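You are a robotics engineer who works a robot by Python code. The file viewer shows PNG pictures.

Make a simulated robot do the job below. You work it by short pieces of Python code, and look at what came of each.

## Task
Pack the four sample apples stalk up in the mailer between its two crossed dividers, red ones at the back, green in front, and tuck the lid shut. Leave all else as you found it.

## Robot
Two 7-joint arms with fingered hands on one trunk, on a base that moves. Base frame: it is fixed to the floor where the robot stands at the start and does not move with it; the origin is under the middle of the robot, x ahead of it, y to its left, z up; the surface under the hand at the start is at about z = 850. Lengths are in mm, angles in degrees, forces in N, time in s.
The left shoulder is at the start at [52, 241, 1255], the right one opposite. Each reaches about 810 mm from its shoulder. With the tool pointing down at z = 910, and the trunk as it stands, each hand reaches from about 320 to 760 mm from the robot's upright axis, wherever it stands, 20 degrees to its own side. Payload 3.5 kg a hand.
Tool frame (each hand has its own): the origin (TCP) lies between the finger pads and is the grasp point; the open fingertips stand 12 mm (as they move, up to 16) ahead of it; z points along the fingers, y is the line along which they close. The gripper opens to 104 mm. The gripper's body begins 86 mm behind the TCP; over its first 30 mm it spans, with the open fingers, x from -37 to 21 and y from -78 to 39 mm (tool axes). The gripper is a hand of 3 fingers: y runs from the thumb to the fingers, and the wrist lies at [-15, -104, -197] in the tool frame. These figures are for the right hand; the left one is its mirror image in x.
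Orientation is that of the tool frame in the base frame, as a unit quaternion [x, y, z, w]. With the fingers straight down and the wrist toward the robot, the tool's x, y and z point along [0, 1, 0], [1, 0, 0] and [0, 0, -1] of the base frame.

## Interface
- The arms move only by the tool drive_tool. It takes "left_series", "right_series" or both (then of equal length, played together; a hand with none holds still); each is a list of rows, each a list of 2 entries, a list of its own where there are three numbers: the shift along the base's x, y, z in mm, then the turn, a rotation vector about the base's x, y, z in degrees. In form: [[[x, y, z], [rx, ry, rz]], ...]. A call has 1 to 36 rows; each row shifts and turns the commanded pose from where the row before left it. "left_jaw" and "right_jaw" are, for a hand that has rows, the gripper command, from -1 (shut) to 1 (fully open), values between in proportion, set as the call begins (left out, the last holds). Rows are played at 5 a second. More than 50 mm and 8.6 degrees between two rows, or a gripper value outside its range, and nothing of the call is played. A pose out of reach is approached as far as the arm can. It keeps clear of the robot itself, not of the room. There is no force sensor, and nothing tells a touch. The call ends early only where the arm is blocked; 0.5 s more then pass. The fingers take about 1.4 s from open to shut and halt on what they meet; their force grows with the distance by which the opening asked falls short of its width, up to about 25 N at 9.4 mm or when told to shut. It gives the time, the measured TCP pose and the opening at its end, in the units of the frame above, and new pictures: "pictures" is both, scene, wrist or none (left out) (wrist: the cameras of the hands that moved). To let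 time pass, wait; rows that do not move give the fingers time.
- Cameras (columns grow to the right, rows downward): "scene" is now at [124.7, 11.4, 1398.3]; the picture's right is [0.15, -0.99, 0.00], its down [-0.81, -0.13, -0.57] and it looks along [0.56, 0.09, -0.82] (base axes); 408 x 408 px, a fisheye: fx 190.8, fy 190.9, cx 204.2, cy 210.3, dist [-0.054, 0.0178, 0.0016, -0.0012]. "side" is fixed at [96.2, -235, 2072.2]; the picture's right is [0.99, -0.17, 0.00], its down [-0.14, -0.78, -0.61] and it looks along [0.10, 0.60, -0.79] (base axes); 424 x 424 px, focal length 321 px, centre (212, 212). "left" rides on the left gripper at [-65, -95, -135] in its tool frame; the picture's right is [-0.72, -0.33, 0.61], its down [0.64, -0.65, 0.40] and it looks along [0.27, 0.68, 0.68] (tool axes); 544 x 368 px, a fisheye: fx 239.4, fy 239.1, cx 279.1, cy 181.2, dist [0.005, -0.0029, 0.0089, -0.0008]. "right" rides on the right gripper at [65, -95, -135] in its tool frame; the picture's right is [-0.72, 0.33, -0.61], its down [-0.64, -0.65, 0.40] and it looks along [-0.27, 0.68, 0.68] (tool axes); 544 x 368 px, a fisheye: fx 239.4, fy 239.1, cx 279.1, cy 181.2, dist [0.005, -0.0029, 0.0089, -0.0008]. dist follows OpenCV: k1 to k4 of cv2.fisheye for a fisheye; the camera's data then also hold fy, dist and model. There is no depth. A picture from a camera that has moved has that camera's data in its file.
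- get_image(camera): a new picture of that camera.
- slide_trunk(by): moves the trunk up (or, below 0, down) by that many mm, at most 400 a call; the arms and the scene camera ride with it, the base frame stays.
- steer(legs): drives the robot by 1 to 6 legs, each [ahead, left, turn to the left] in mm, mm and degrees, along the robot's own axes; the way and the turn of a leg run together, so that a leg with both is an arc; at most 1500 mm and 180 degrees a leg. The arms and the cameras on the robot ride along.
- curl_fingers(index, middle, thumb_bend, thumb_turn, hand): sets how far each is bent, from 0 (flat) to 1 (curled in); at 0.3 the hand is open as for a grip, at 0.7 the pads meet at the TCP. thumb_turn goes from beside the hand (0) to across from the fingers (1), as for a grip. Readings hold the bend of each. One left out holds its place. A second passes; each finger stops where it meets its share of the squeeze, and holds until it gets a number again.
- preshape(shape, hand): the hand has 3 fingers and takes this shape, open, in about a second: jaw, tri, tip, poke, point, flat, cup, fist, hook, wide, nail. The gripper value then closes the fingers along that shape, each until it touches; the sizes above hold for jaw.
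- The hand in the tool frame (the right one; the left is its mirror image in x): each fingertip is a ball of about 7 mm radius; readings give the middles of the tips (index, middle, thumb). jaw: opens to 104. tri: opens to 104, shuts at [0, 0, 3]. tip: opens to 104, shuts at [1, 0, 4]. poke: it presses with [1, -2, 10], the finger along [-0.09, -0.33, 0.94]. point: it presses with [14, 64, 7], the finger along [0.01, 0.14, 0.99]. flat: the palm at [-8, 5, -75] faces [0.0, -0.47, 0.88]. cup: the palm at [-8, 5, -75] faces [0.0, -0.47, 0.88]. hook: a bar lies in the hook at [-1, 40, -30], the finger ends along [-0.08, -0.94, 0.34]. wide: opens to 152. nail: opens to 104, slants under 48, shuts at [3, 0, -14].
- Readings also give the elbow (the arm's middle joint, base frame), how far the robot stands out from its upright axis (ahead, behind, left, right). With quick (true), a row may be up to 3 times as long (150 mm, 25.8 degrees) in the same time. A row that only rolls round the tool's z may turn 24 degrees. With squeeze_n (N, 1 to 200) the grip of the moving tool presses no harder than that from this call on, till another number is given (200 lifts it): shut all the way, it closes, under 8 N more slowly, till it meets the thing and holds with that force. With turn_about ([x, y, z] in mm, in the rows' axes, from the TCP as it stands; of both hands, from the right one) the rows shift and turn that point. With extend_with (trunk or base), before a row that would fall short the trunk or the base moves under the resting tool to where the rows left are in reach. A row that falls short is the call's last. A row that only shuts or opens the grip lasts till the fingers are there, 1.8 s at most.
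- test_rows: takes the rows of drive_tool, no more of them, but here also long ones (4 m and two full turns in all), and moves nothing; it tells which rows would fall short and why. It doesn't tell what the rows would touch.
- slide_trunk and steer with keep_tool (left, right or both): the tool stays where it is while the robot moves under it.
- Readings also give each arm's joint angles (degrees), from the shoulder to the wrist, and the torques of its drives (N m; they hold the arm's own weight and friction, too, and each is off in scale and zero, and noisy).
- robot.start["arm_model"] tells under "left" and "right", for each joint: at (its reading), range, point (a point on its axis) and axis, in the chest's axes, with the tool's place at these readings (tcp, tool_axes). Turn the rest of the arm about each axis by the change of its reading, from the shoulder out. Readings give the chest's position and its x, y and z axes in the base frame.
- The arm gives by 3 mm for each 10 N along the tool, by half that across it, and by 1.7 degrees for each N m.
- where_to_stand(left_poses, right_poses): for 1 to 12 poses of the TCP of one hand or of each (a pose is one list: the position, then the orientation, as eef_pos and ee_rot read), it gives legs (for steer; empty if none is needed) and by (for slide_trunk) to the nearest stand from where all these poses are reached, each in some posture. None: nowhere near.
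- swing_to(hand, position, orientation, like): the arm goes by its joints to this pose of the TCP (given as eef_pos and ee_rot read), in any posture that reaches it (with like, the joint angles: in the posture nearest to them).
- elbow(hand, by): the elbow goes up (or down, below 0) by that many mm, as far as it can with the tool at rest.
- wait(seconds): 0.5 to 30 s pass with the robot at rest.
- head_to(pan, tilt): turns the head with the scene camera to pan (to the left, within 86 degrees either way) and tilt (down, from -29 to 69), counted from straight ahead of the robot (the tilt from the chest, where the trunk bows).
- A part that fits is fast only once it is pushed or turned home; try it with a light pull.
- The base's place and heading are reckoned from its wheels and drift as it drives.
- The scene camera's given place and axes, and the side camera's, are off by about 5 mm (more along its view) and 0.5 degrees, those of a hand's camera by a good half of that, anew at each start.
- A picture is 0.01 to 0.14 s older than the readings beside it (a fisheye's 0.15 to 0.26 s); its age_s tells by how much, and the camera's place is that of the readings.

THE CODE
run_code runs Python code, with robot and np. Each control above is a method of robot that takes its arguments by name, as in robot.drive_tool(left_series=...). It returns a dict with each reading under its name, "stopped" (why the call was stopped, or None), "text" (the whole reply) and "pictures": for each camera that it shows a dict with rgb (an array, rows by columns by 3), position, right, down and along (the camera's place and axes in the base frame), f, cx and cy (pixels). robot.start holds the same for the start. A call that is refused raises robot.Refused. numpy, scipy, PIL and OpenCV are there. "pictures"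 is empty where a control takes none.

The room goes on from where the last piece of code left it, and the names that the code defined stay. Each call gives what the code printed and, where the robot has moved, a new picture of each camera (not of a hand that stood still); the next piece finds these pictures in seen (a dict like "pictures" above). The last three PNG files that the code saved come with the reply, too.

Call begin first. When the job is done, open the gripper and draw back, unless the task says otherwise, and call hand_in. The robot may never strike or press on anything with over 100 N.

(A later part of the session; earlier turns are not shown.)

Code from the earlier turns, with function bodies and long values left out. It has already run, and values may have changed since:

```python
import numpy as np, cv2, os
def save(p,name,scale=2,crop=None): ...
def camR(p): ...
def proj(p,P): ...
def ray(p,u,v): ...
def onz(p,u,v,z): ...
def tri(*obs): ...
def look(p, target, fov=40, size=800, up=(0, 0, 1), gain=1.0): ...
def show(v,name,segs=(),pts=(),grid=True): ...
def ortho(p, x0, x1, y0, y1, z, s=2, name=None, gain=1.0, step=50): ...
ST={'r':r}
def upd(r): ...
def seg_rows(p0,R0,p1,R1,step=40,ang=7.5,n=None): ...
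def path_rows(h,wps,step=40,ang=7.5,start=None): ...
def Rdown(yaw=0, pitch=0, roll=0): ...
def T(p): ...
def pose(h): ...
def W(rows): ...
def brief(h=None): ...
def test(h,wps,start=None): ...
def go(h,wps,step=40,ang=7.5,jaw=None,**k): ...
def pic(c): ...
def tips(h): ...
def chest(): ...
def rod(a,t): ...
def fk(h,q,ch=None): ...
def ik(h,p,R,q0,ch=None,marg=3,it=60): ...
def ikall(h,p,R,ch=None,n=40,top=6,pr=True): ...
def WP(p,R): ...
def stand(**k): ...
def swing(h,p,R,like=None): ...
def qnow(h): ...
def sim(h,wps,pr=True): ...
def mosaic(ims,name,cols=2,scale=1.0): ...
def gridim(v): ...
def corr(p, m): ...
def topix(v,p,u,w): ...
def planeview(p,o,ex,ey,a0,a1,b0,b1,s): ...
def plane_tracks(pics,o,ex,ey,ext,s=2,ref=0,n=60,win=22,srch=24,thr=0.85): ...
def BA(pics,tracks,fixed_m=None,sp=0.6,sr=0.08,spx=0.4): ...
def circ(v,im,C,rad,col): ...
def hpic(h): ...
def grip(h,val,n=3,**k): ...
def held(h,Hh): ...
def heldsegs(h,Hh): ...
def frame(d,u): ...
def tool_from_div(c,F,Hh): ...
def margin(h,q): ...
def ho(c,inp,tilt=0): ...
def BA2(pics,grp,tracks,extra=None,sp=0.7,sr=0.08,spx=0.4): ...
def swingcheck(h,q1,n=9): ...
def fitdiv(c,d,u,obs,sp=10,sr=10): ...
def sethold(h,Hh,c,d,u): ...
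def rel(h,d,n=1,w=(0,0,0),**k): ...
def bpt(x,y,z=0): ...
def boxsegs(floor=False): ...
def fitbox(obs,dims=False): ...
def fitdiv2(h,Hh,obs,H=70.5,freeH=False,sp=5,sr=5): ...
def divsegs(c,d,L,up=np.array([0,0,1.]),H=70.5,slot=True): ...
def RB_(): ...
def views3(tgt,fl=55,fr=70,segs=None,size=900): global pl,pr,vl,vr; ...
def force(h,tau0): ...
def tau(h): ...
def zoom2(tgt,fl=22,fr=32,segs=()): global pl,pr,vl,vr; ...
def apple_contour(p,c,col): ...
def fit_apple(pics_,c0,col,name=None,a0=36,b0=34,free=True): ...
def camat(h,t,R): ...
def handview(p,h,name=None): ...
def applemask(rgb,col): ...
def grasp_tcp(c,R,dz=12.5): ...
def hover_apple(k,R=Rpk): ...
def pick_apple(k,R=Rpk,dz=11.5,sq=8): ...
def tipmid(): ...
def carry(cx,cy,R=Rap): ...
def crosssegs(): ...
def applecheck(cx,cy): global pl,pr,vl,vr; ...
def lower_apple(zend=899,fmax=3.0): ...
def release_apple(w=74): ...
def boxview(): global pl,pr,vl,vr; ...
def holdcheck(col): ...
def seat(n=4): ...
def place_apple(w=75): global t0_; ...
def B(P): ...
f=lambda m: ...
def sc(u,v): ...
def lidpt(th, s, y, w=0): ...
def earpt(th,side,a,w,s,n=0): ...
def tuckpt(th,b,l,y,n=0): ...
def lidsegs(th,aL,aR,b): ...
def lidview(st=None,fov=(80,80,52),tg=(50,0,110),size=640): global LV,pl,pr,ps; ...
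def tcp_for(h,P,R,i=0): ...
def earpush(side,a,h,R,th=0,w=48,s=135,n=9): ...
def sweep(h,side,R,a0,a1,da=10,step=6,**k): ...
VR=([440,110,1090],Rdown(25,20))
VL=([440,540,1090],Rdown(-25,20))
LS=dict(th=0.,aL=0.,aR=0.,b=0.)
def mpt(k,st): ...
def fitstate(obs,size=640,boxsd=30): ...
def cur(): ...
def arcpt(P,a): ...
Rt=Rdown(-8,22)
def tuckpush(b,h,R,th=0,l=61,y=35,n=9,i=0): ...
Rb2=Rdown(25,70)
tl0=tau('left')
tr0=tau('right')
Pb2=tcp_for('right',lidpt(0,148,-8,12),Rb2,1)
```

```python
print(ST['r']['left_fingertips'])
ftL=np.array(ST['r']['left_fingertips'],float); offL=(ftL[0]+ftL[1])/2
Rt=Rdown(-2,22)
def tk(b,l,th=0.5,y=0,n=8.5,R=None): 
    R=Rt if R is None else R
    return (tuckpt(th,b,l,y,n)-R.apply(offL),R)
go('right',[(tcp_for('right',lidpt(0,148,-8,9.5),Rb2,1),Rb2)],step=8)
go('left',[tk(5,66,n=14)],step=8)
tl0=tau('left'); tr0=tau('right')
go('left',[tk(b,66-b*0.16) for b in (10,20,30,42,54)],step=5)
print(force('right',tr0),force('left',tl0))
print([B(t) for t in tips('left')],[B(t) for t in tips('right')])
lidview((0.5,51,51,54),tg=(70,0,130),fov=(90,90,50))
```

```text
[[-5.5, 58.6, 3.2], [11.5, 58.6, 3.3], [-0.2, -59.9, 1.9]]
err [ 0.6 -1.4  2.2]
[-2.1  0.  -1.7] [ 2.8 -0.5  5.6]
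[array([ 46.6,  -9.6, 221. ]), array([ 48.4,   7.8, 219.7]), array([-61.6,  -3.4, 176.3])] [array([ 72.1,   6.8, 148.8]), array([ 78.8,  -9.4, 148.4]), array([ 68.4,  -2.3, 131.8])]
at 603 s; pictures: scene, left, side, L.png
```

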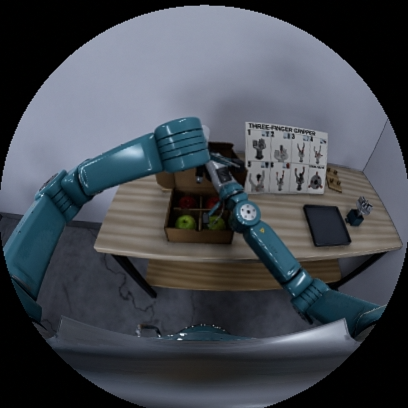

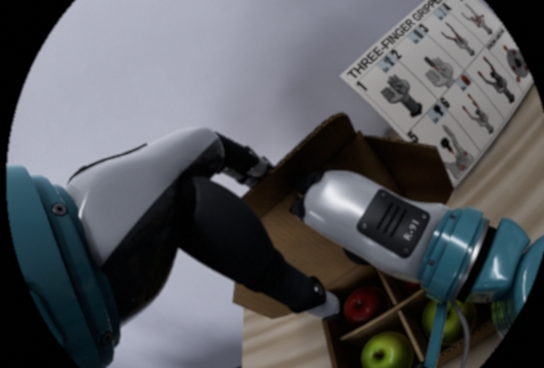

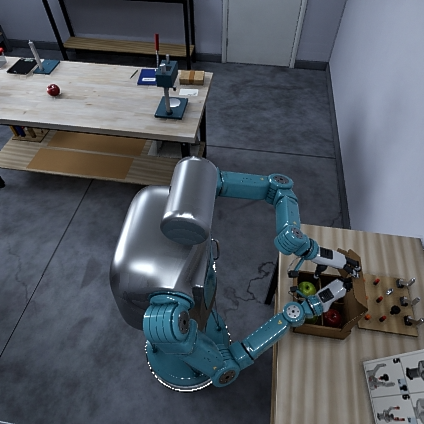

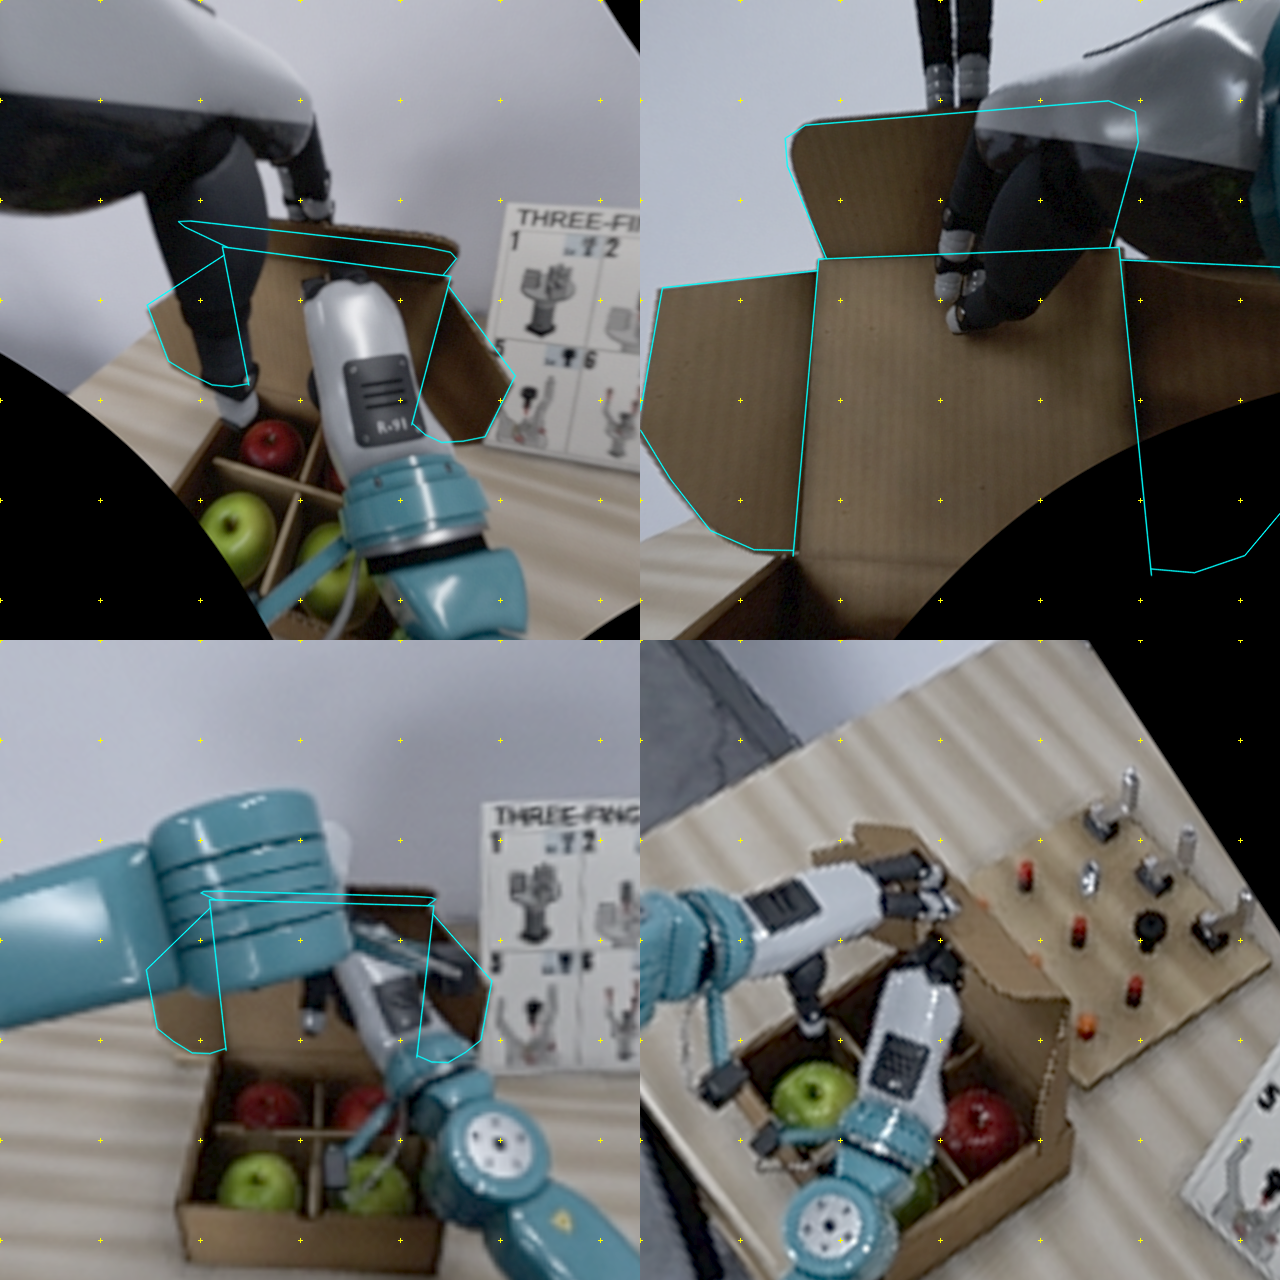

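```python
go('right',[(tcp_for('right',lidpt(0,146,-8,13),Rb2,1),Rb2),(tcp_for('right',lidpt(0,108,-14,13),Rb2,1),Rb2)],step=8)
go('left',[tk(b,66-b*0.14) for b in (65,77,88)],step=5)
print(force('right',tr0),force('left',tl0))
print([B(t) for t in tips('left')],[B(t) for t in tips('right')])
lidview((0.5,51,51,86),tg=(70,0,130),fov=(90,90,50))
```

```text
err [-1.1  0.9  1.7]
[-5.5 -1.1  0.5] [ 3.7 -2.3  4.5]
[array([ 28.9,  -9.8, 184.1]), array([ 35.5,   8.1, 187.3]), array([-76.2,  -3.3, 145.1])] [array([ 69.4,   4.5, 109.4]), array([ 76.1, -11.7, 109.1]), array([65.7, -4.6, 92.4])]
at 607 s; pictures: scene, right, left, side, L.png
```

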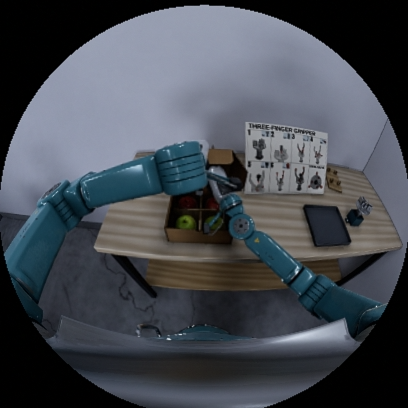

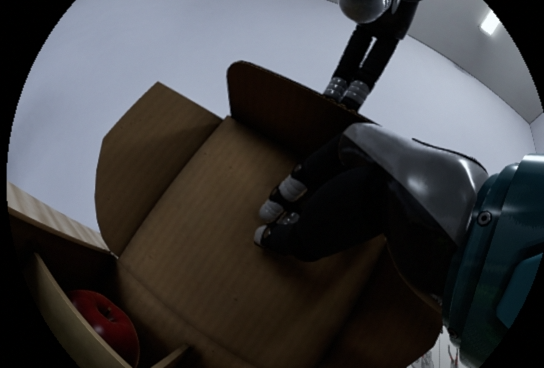

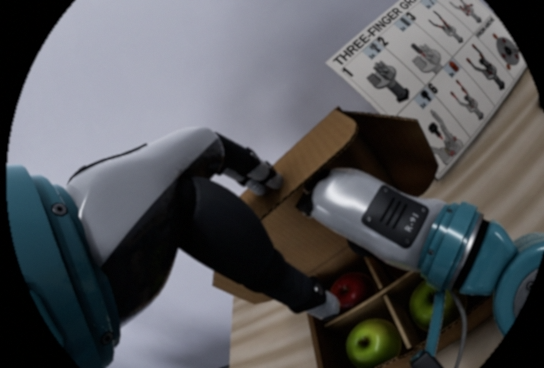

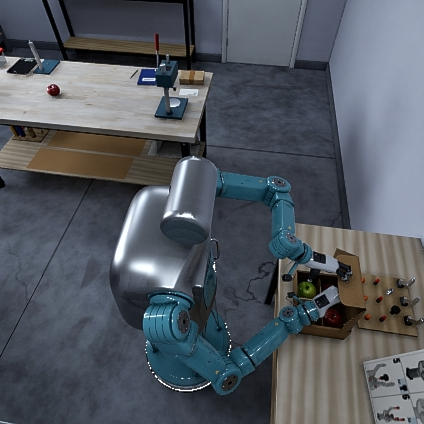

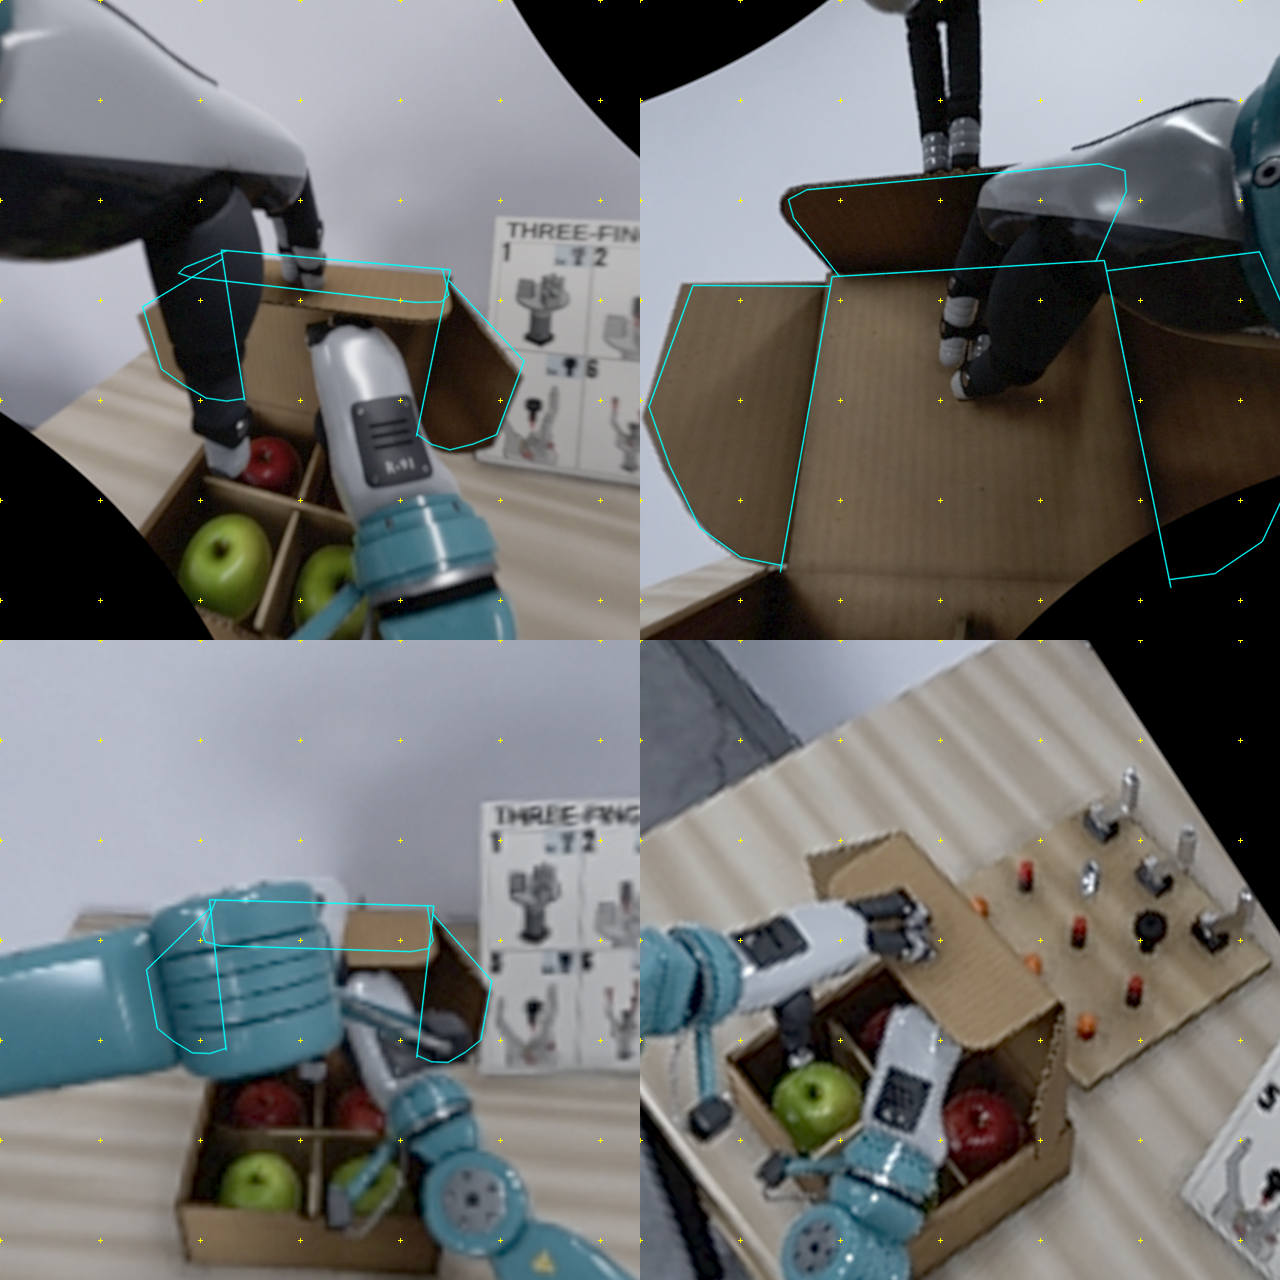

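```python
go('left',[tk(b,66-b*0.14,n=n) for b,n in ((77,9),(65,10),(52,12),(45,25))],step=7)
p,R=pose('left'); go('left',[(p+[0,10,25],R),(p+[-10,130,25],R),VL],step=30)
go('right',[(pose('right')[0]+[-70,-30,15],Rb2),(pose('right')[0]+[-130,-110,35],Rdown(25,50)),VR],step=30)
print(brief())
lidview((0.5,51,51,52),tg=(50,0,110))
```

```text
err [ 1.   2.4 -1.8]
err [ 1.8 -2.7 -0.4]
err [ 1.8 -0.4  2.3]
left [ 441.8  537.1 1089.9] y [0.852, -0.393, 0.347] z [0.315, -0.146, -0.938] w 104.0 q [62.4, 73.1, -58.0, 130.5, 49.3, -48.1, 41.4] elb [ 113.6  831.4 1212.6]
right [ 441.8  109.6 1092.3] y [0.854, 0.394, 0.34] z [0.308, 0.142, -0.941] w 2.2 q [59.3, 65.7, -53.1, 131.8, 45.7, -56.7, 43.5] elb [ 141.2 -196.1 1188.1]
t 614.7 base [-39.7 306.3] 0.0 chest [  -8.5  308.6 1260.1]
None
at 615 s; pictures: scene, right, left, side, L.png
```

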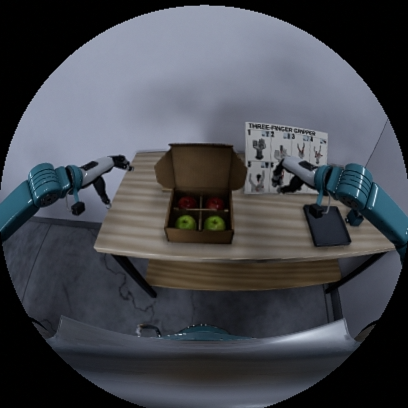

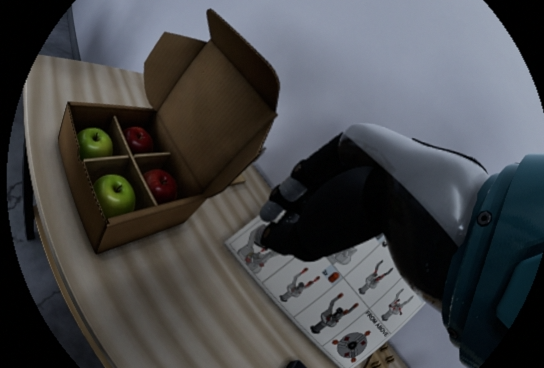

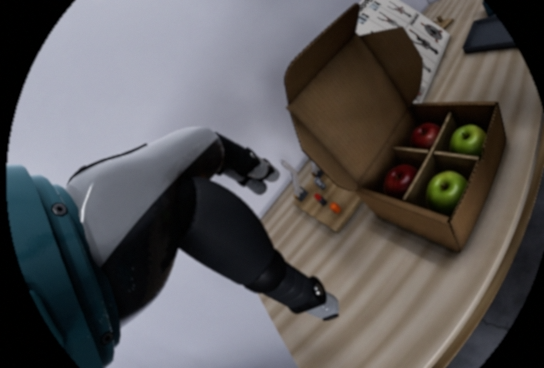

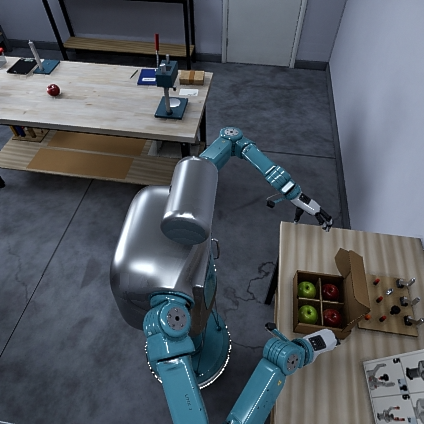

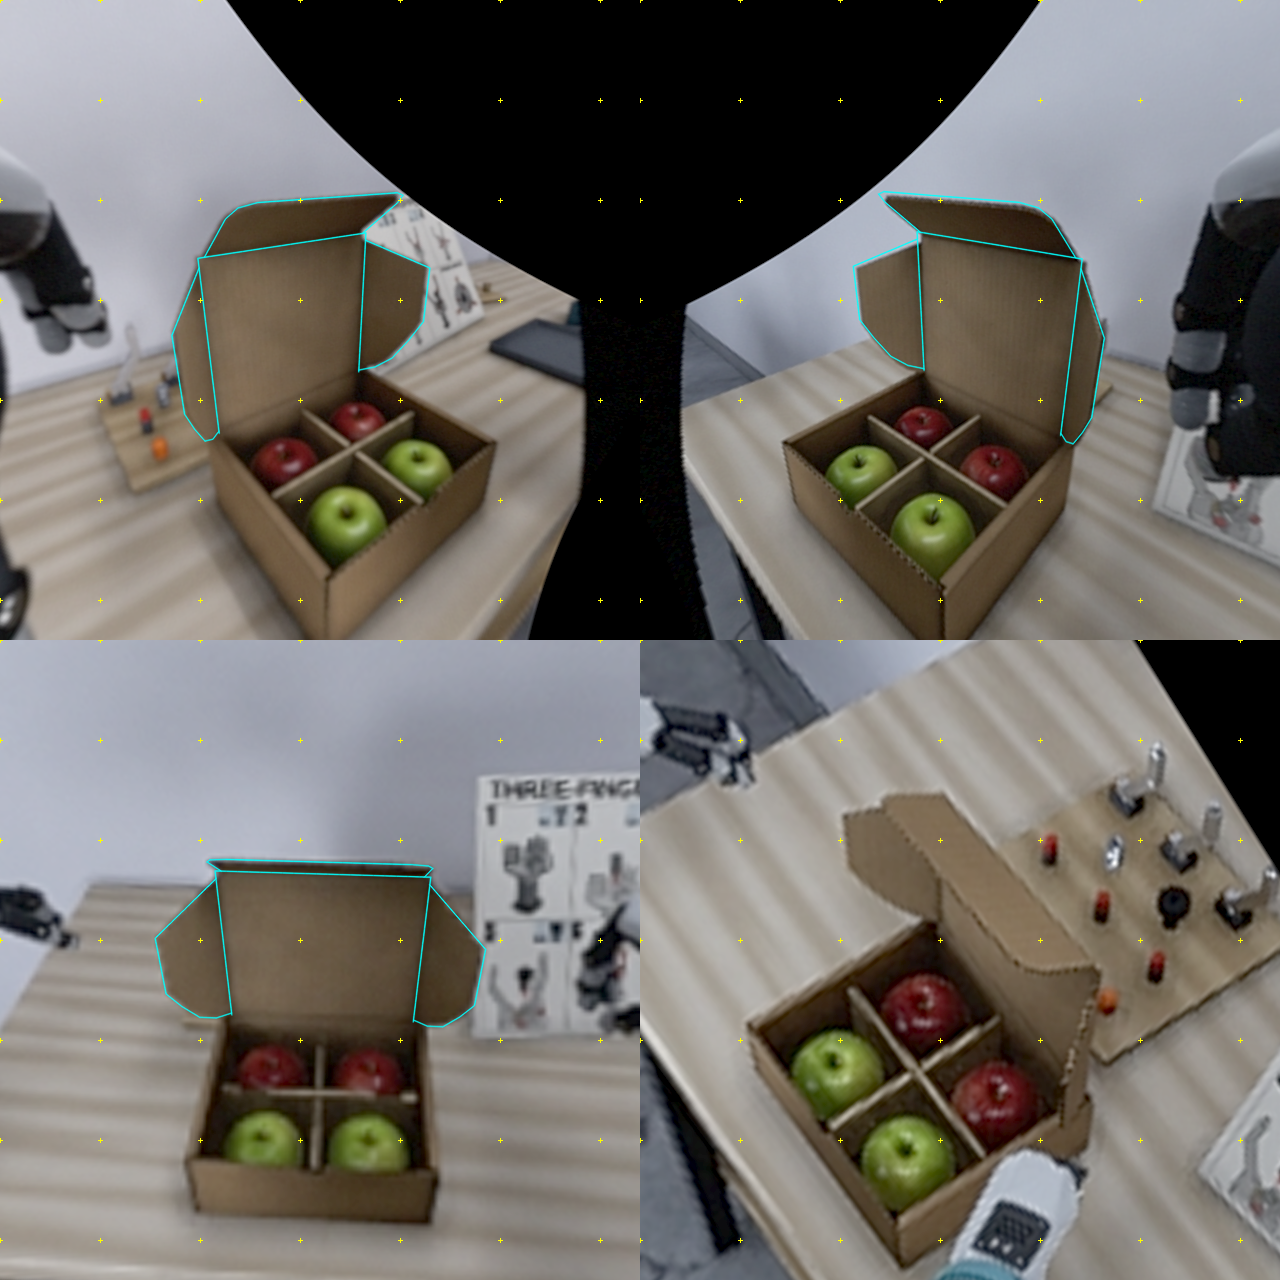

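```python
LS.update(th=0.5,aL=51,aR=51,b=52)
fitstate({'FLt':[(329,578),(783,443),(185,1160)],'FRt':[(495,442),(943,593),(439,1167)],'X':[(354,452),(924,453),(319,1094)],'Lc':[(171,335),(855,267),(155,938)],'Rc':[(428,267),(1105,337),(485,950)],'TL':[(198,258)],'TR':[(362,233),(1084,259)]})
upd(robot.drive_tool(left_series=[[[0,0,0],[0,0,0]]]*4,right_series=[[[0,0,0],[0,0,0]]]*4,left_jaw=-1,right_jaw=-1,squeeze_n=10))
upd(robot.wait(seconds=1.5))
print(ST['r']['left_fingertips'],ST['r']['right_fingertips'])
Rr=Rdown(55,48); Rl=Rdown(-59,48)
def sidep(th,a,w=None,s=120,n=8.5):
    w=62-(a-52)*0.12 if w is None else w
    return earpush(1,a,'left',Rl,th=th,w=w,s=s,n=n),earpush(-1,a,'right',Rr,th=th,w=w,s=s,n=n)
S0=sidep(0,52,n=20)
for i,(h,R) in enumerate((('left',Rl),('right',Rr))):
    w=[(S0[i]+[-10,(40,-40)[i],20],R),(S0[i],R),(sidep(0,93)[i],R),(sidep(25,93)[i],R),(sidep(48,93)[i],R)]
    t=test(h,w); sim(h,w)
```

```text
state [499.9 319.2  -1.6   0.1  50.5  51.8  52. ] rms 1.94 max 5.2 FLt
[[-5.7, 3.5, 4.0], [10.8, 0.4, 3.2], [1.8, -5.0, 1.9]] [[5.9, 4.8, 4.2], [-11.4, 2.9, 3.3], [-0.3, -3.1, 1.7]]
every row is in reach
left fingertips at the last pose, as now bent (base frame): [[565.0, 273.0, 970.0], [581.0, 279.0, 969.0], [570.0, 281.0, 966.0]]
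  q [50, 48, -41, 78, 138, -44, -78] e 0.2 elb [ 176.6  762.1 1120.6] wrist [ 451.2  708.5 1128.3]
  q [50, 43, -44, 77, 135, -40, -79] e 0.0 elb [ 190.9  740.8 1107.8] wrist [ 461.2  668.5 1108.3]
  q [49, 44, -48, 87, 131, -30, -73] e 0.1 elb [ 186.7  741.9 1104.3] wrist [ 439.   620.8 1108.2]
  q [39, 47, -45, 96, 133, -26, -78] e 0.1 elb [ 148.8  756.9 1086.3] wrist [ 393.7  622.  1072.9]
  q [29, 45, -41, 95, 135, -27, -87] e 0.1 elb [ 121.9  749.9 1060.5] wrist [ 368.8  622.7 1025.9]
every row is in reach
right fingertips at the last pose, as now bent (base frame): [[502.0, 79.0, 970.0], [511.0, 64.0, 969.0], [501.0, 70.0, 965.0]]
  q [45, 50, -40, 88, 132, -34, -72] e 0.2 elb [ 162.3 -151.4 1113.7] wrist [ 428.4  -65.7 1127.2]
  q [46, 45, -44, 86, 129, -30, -72] e 0.1 elb [ 178.7 -129.6 1100.7] wrist [ 438.5  -25.6 1107.3]
  q [49, 45, -52, 94, 123, -19, -64] e 0.2 elb [ 183.6 -128.1 1104.2] wrist [ 419.    23.2 1107.1]
  q [38, 48, -49, 102, 123, -15, -69] e 0.1 elb [ 148.  -140.3 1085.7] wrist [ 373.7   24.7 1071.9]
  q [27, 44, -42, 101, 125, -18, -79] e 0.1 elb [ 116.3 -128.1 1052.5] wrist [ 348.8   25.4 1025. ]
at 622 s; pictures: scene, left, side
```

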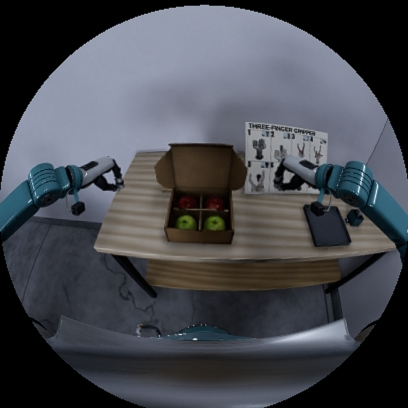

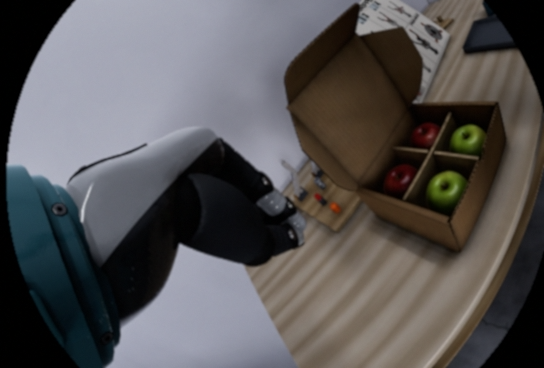

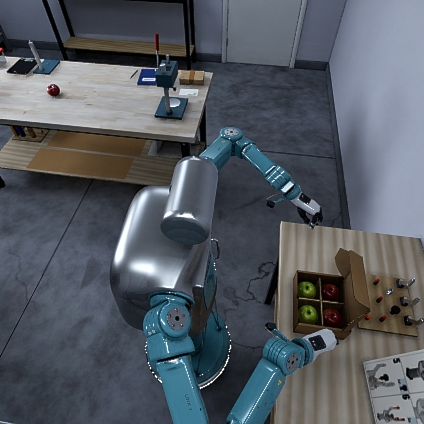

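```python
Rr=Rdown(55,44); Rl=Rdown(-58,44)
S0=sidep(0,52,n=20)
go('left',[(S0[0]+[-25,40,25],Rl),(S0[0],Rl,15)],step=30,ang=6)
go('right',[(S0[1]+[-25,-40,25],Rr),(S0[1],Rr,15)],step=30,ang=6)
def avgpose(h,n=1):
    return pose(h)[0]
print(brief())
print([B(t) for t in tips('left')],[B(t) for t in tips('right')])
print('want',B(earpt(0,1,52,62,120,20)),B(earpt(0,-1,52,62,120,20)))
lidview(cur(),tg=(40,0,90),fov=(75,75,50))
```

```text
err [-1.   2.4 -0.6]
err [-1.4  1.7 -1.1]
left [ 558.7  477.7 1053.3] y [0.383, -0.609, 0.694] z [0.371, -0.587, -0.72] w 0.0 q [52.1, 45.3, -46.9, 79.9, 130.4, -37.5, -72.1] elb [ 191.3  749.7 1118.2]
right [ 548.9  162.1 1052.3] y [0.411, 0.589, 0.696] z [0.397, 0.571, -0.718] w 0.3 q [49.5, 45.5, -46.6, 87.2, 121.9, -30.0, -63.2] elb [ 184.3 -133.7 1113.1]
t 627.3 base [-39.7 306.3] 0.0 chest [  -8.3  307.7 1261.3]
None
[array([ 52.4, 152.6, 120.1]), array([ 64.6, 164.1, 118.6]), array([ 54.4, 163. , 115.8])] [array([  52. , -147.1,  119.9]), array([  64.2, -157.5,  119.4]), array([  53.1, -156.7,  116.2])]
want [ 53.5 150.1 121. ] [  53.5 -148.7  121. ]
at 627 s; pictures: scene, right, left, side, L.png
```

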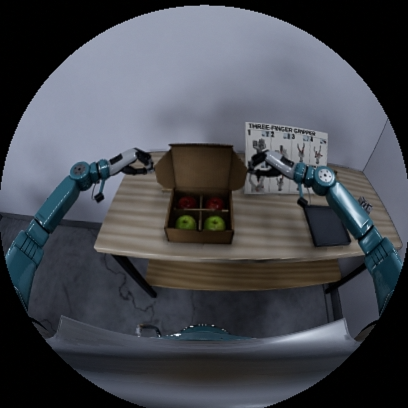

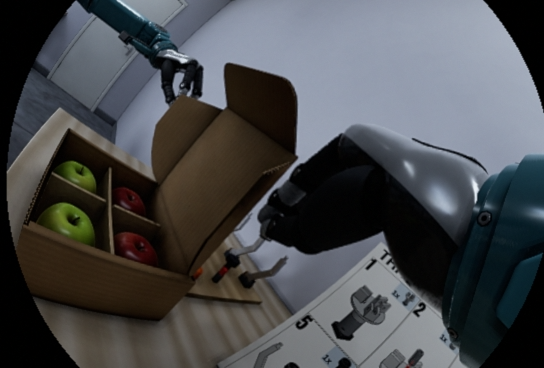

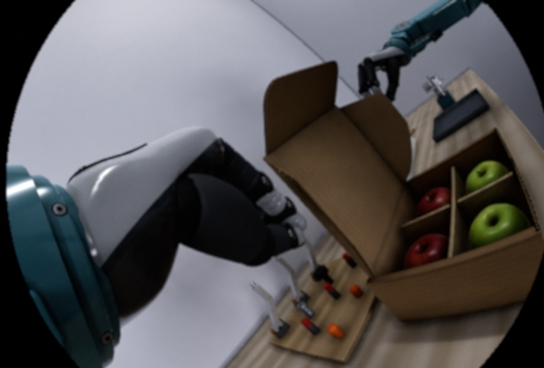

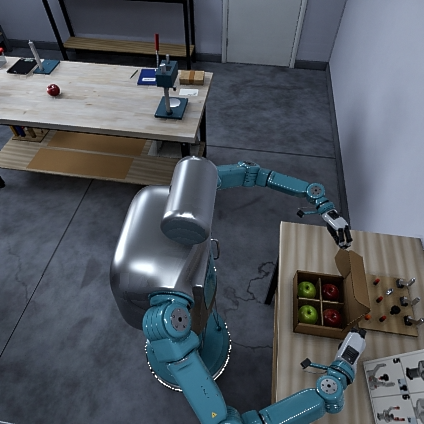

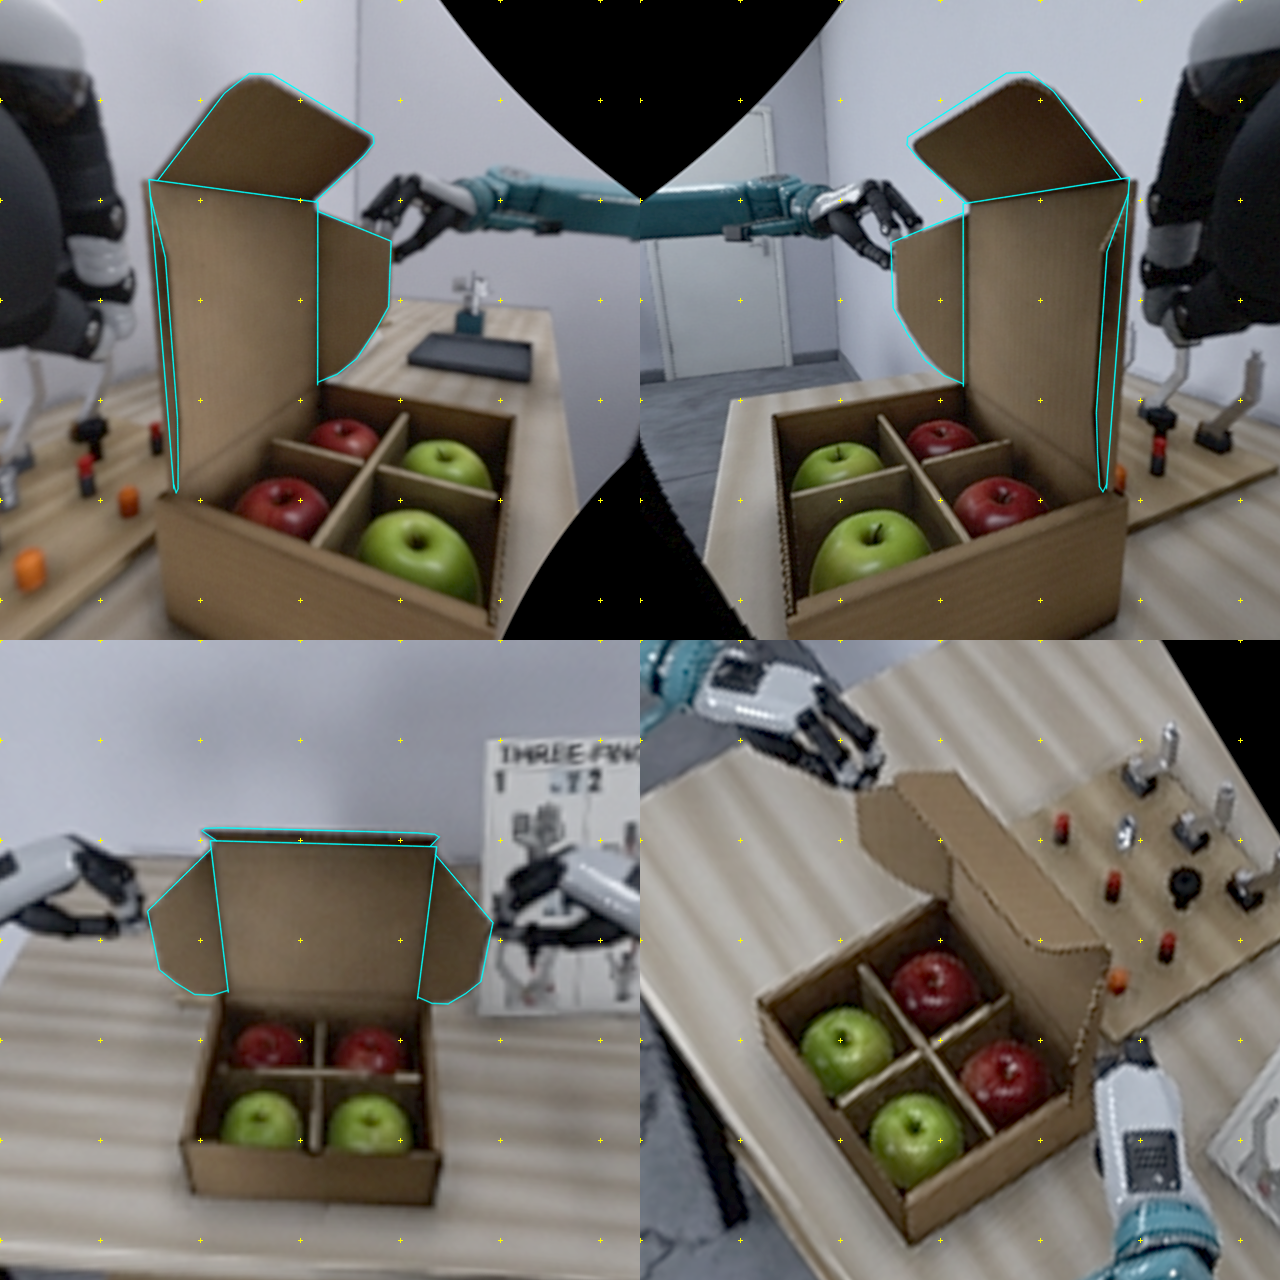

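```python
CMD={'left':(S0[0]+pose('left')[0])/2,'right':(S0[1]+pose('right')[0])/2}
def go2(wps,step=5,hands=('left','right'),**k):
    rows={h:[] for h in hands}
    for w in wps:
        w=dict(zip(hands,w)); n=max(1,int(np.ceil(max(np.linalg.norm(w[h]-CMD[h]) for h in hands)/step)))
        for h in hands:
            rows[h]+=[[((w[h]-CMD[h])/n).tolist(),[0,0,0]]]*n; CMD[h]=np.array(w[h],float)
    N=len(rows[hands[0]])
    for i in range(0,N,36):
        r=upd(robot.drive_tool(**{h+'_series':W(rows[h][i:i+36]) for h in hands},**k))
        if r['stopped']: print('STOP',r['stopped']); break
    print('err',[pose(h)[0]-CMD[h] for h in hands])
tl0=tau('left'); tr0=tau('right')
go2([sidep(0,a) for a in (52,62,72,82,94)])
print(force('left',tl0),force('right',tr0))
print([B(t) for t in tips('left')],[B(t) for t in tips('right')])
lidview((0,94,94,52),tg=(40,0,90),fov=(85,85,45))
```

```text
err [array([-3.2,  1.3, -0.7]), array([ 0.1, -0.5, -0.2])]
[-0.2  1.5 -0.1] [-1.5 -3.5  0.4]
[array([ 28.4, 101.8, 119.5]), array([ 41.5, 113.4, 118.7]), array([ 31.4, 112.4, 115.9])] [array([ 32.7, -99.8, 120.8]), array([  44.8, -110.2,  120.4]), array([  34.7, -109.4,  117. ])]
at 631 s; pictures: scene, right, left, side, L.png
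```

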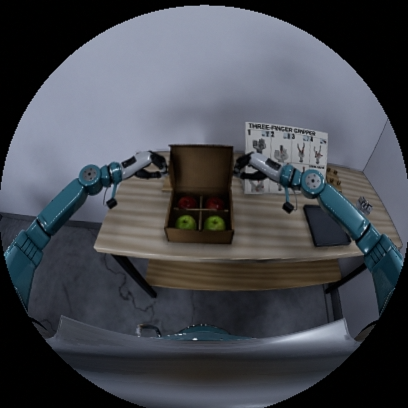

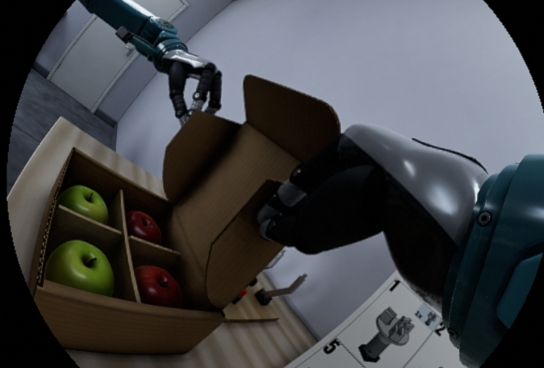

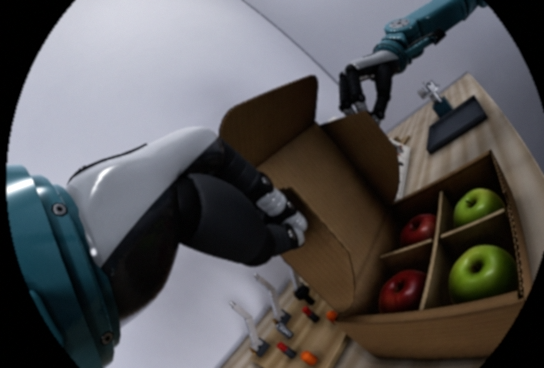

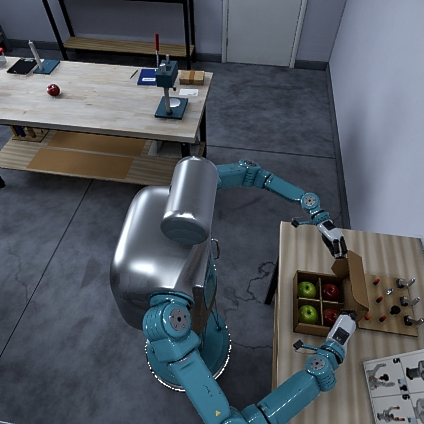

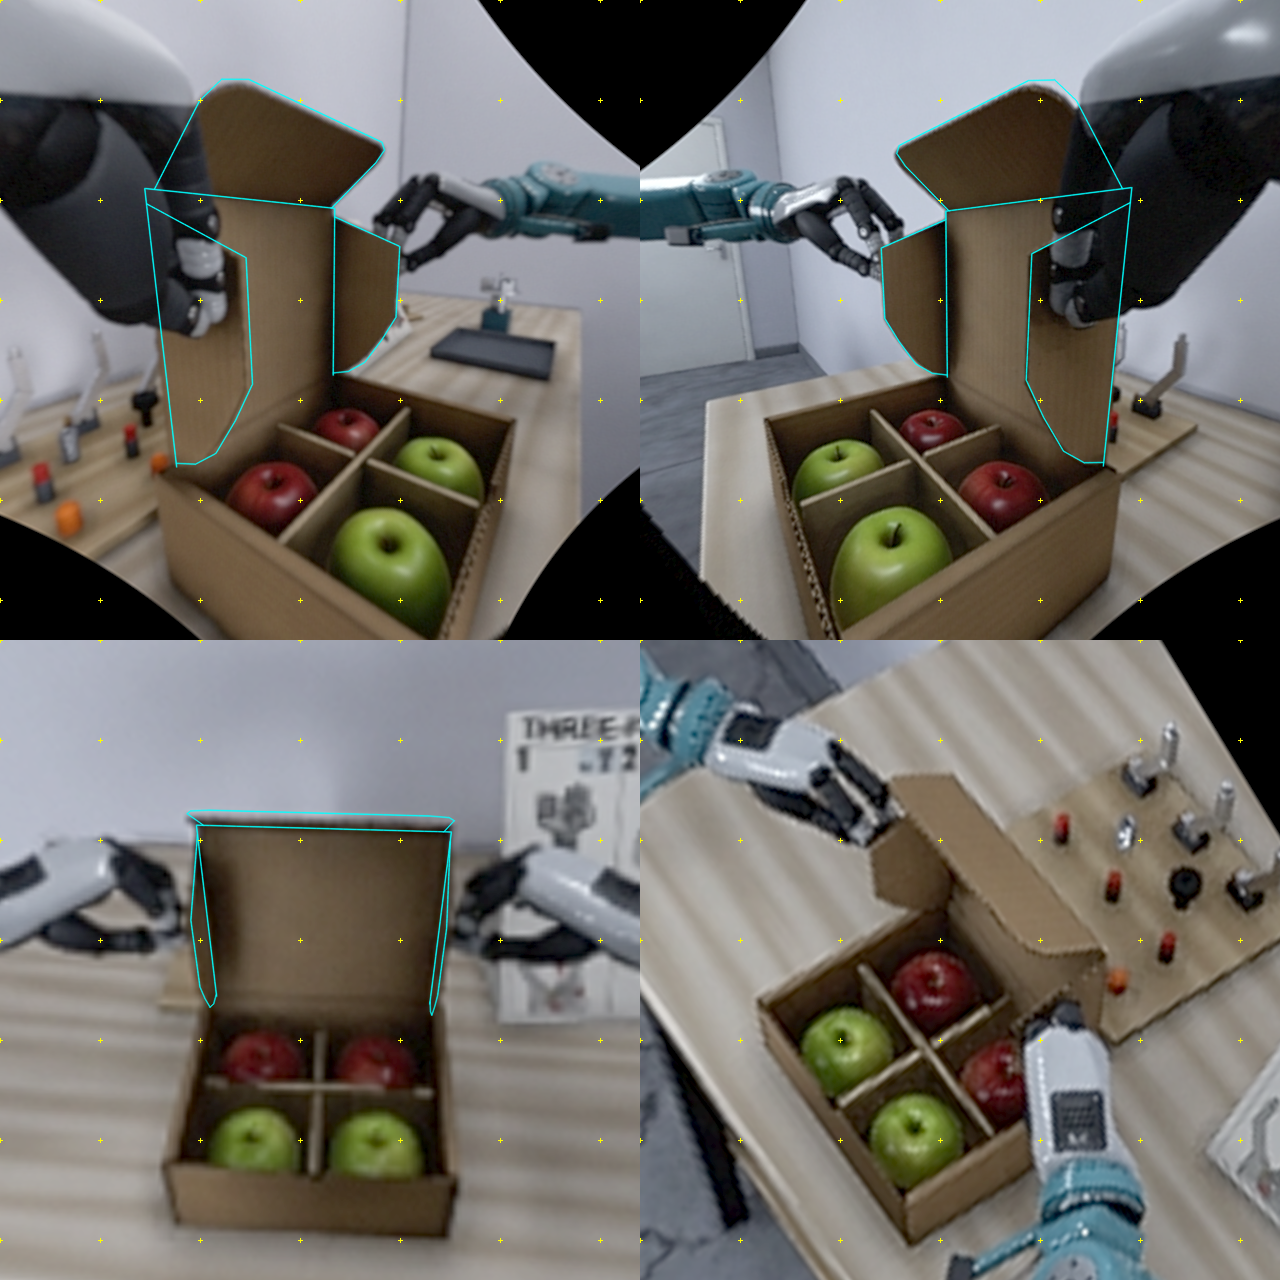

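```python
go2([sidep(t,95) for t in (0,5,10,16,22)],step=5)
print(force('left',tl0),force('right',tr0))
lidview((22,94,94,52),tg=(20,0,70),fov=(85,85,45))
```

```text
err [array([-1.5,  1.1, -1.2]), array([-0.3, -1.4, -0.9])]
[ 3.5 -2.7  0.3] [-2.6 -2.   2. ]
at 634 s; pictures: scene, right, left, side, L.png
```

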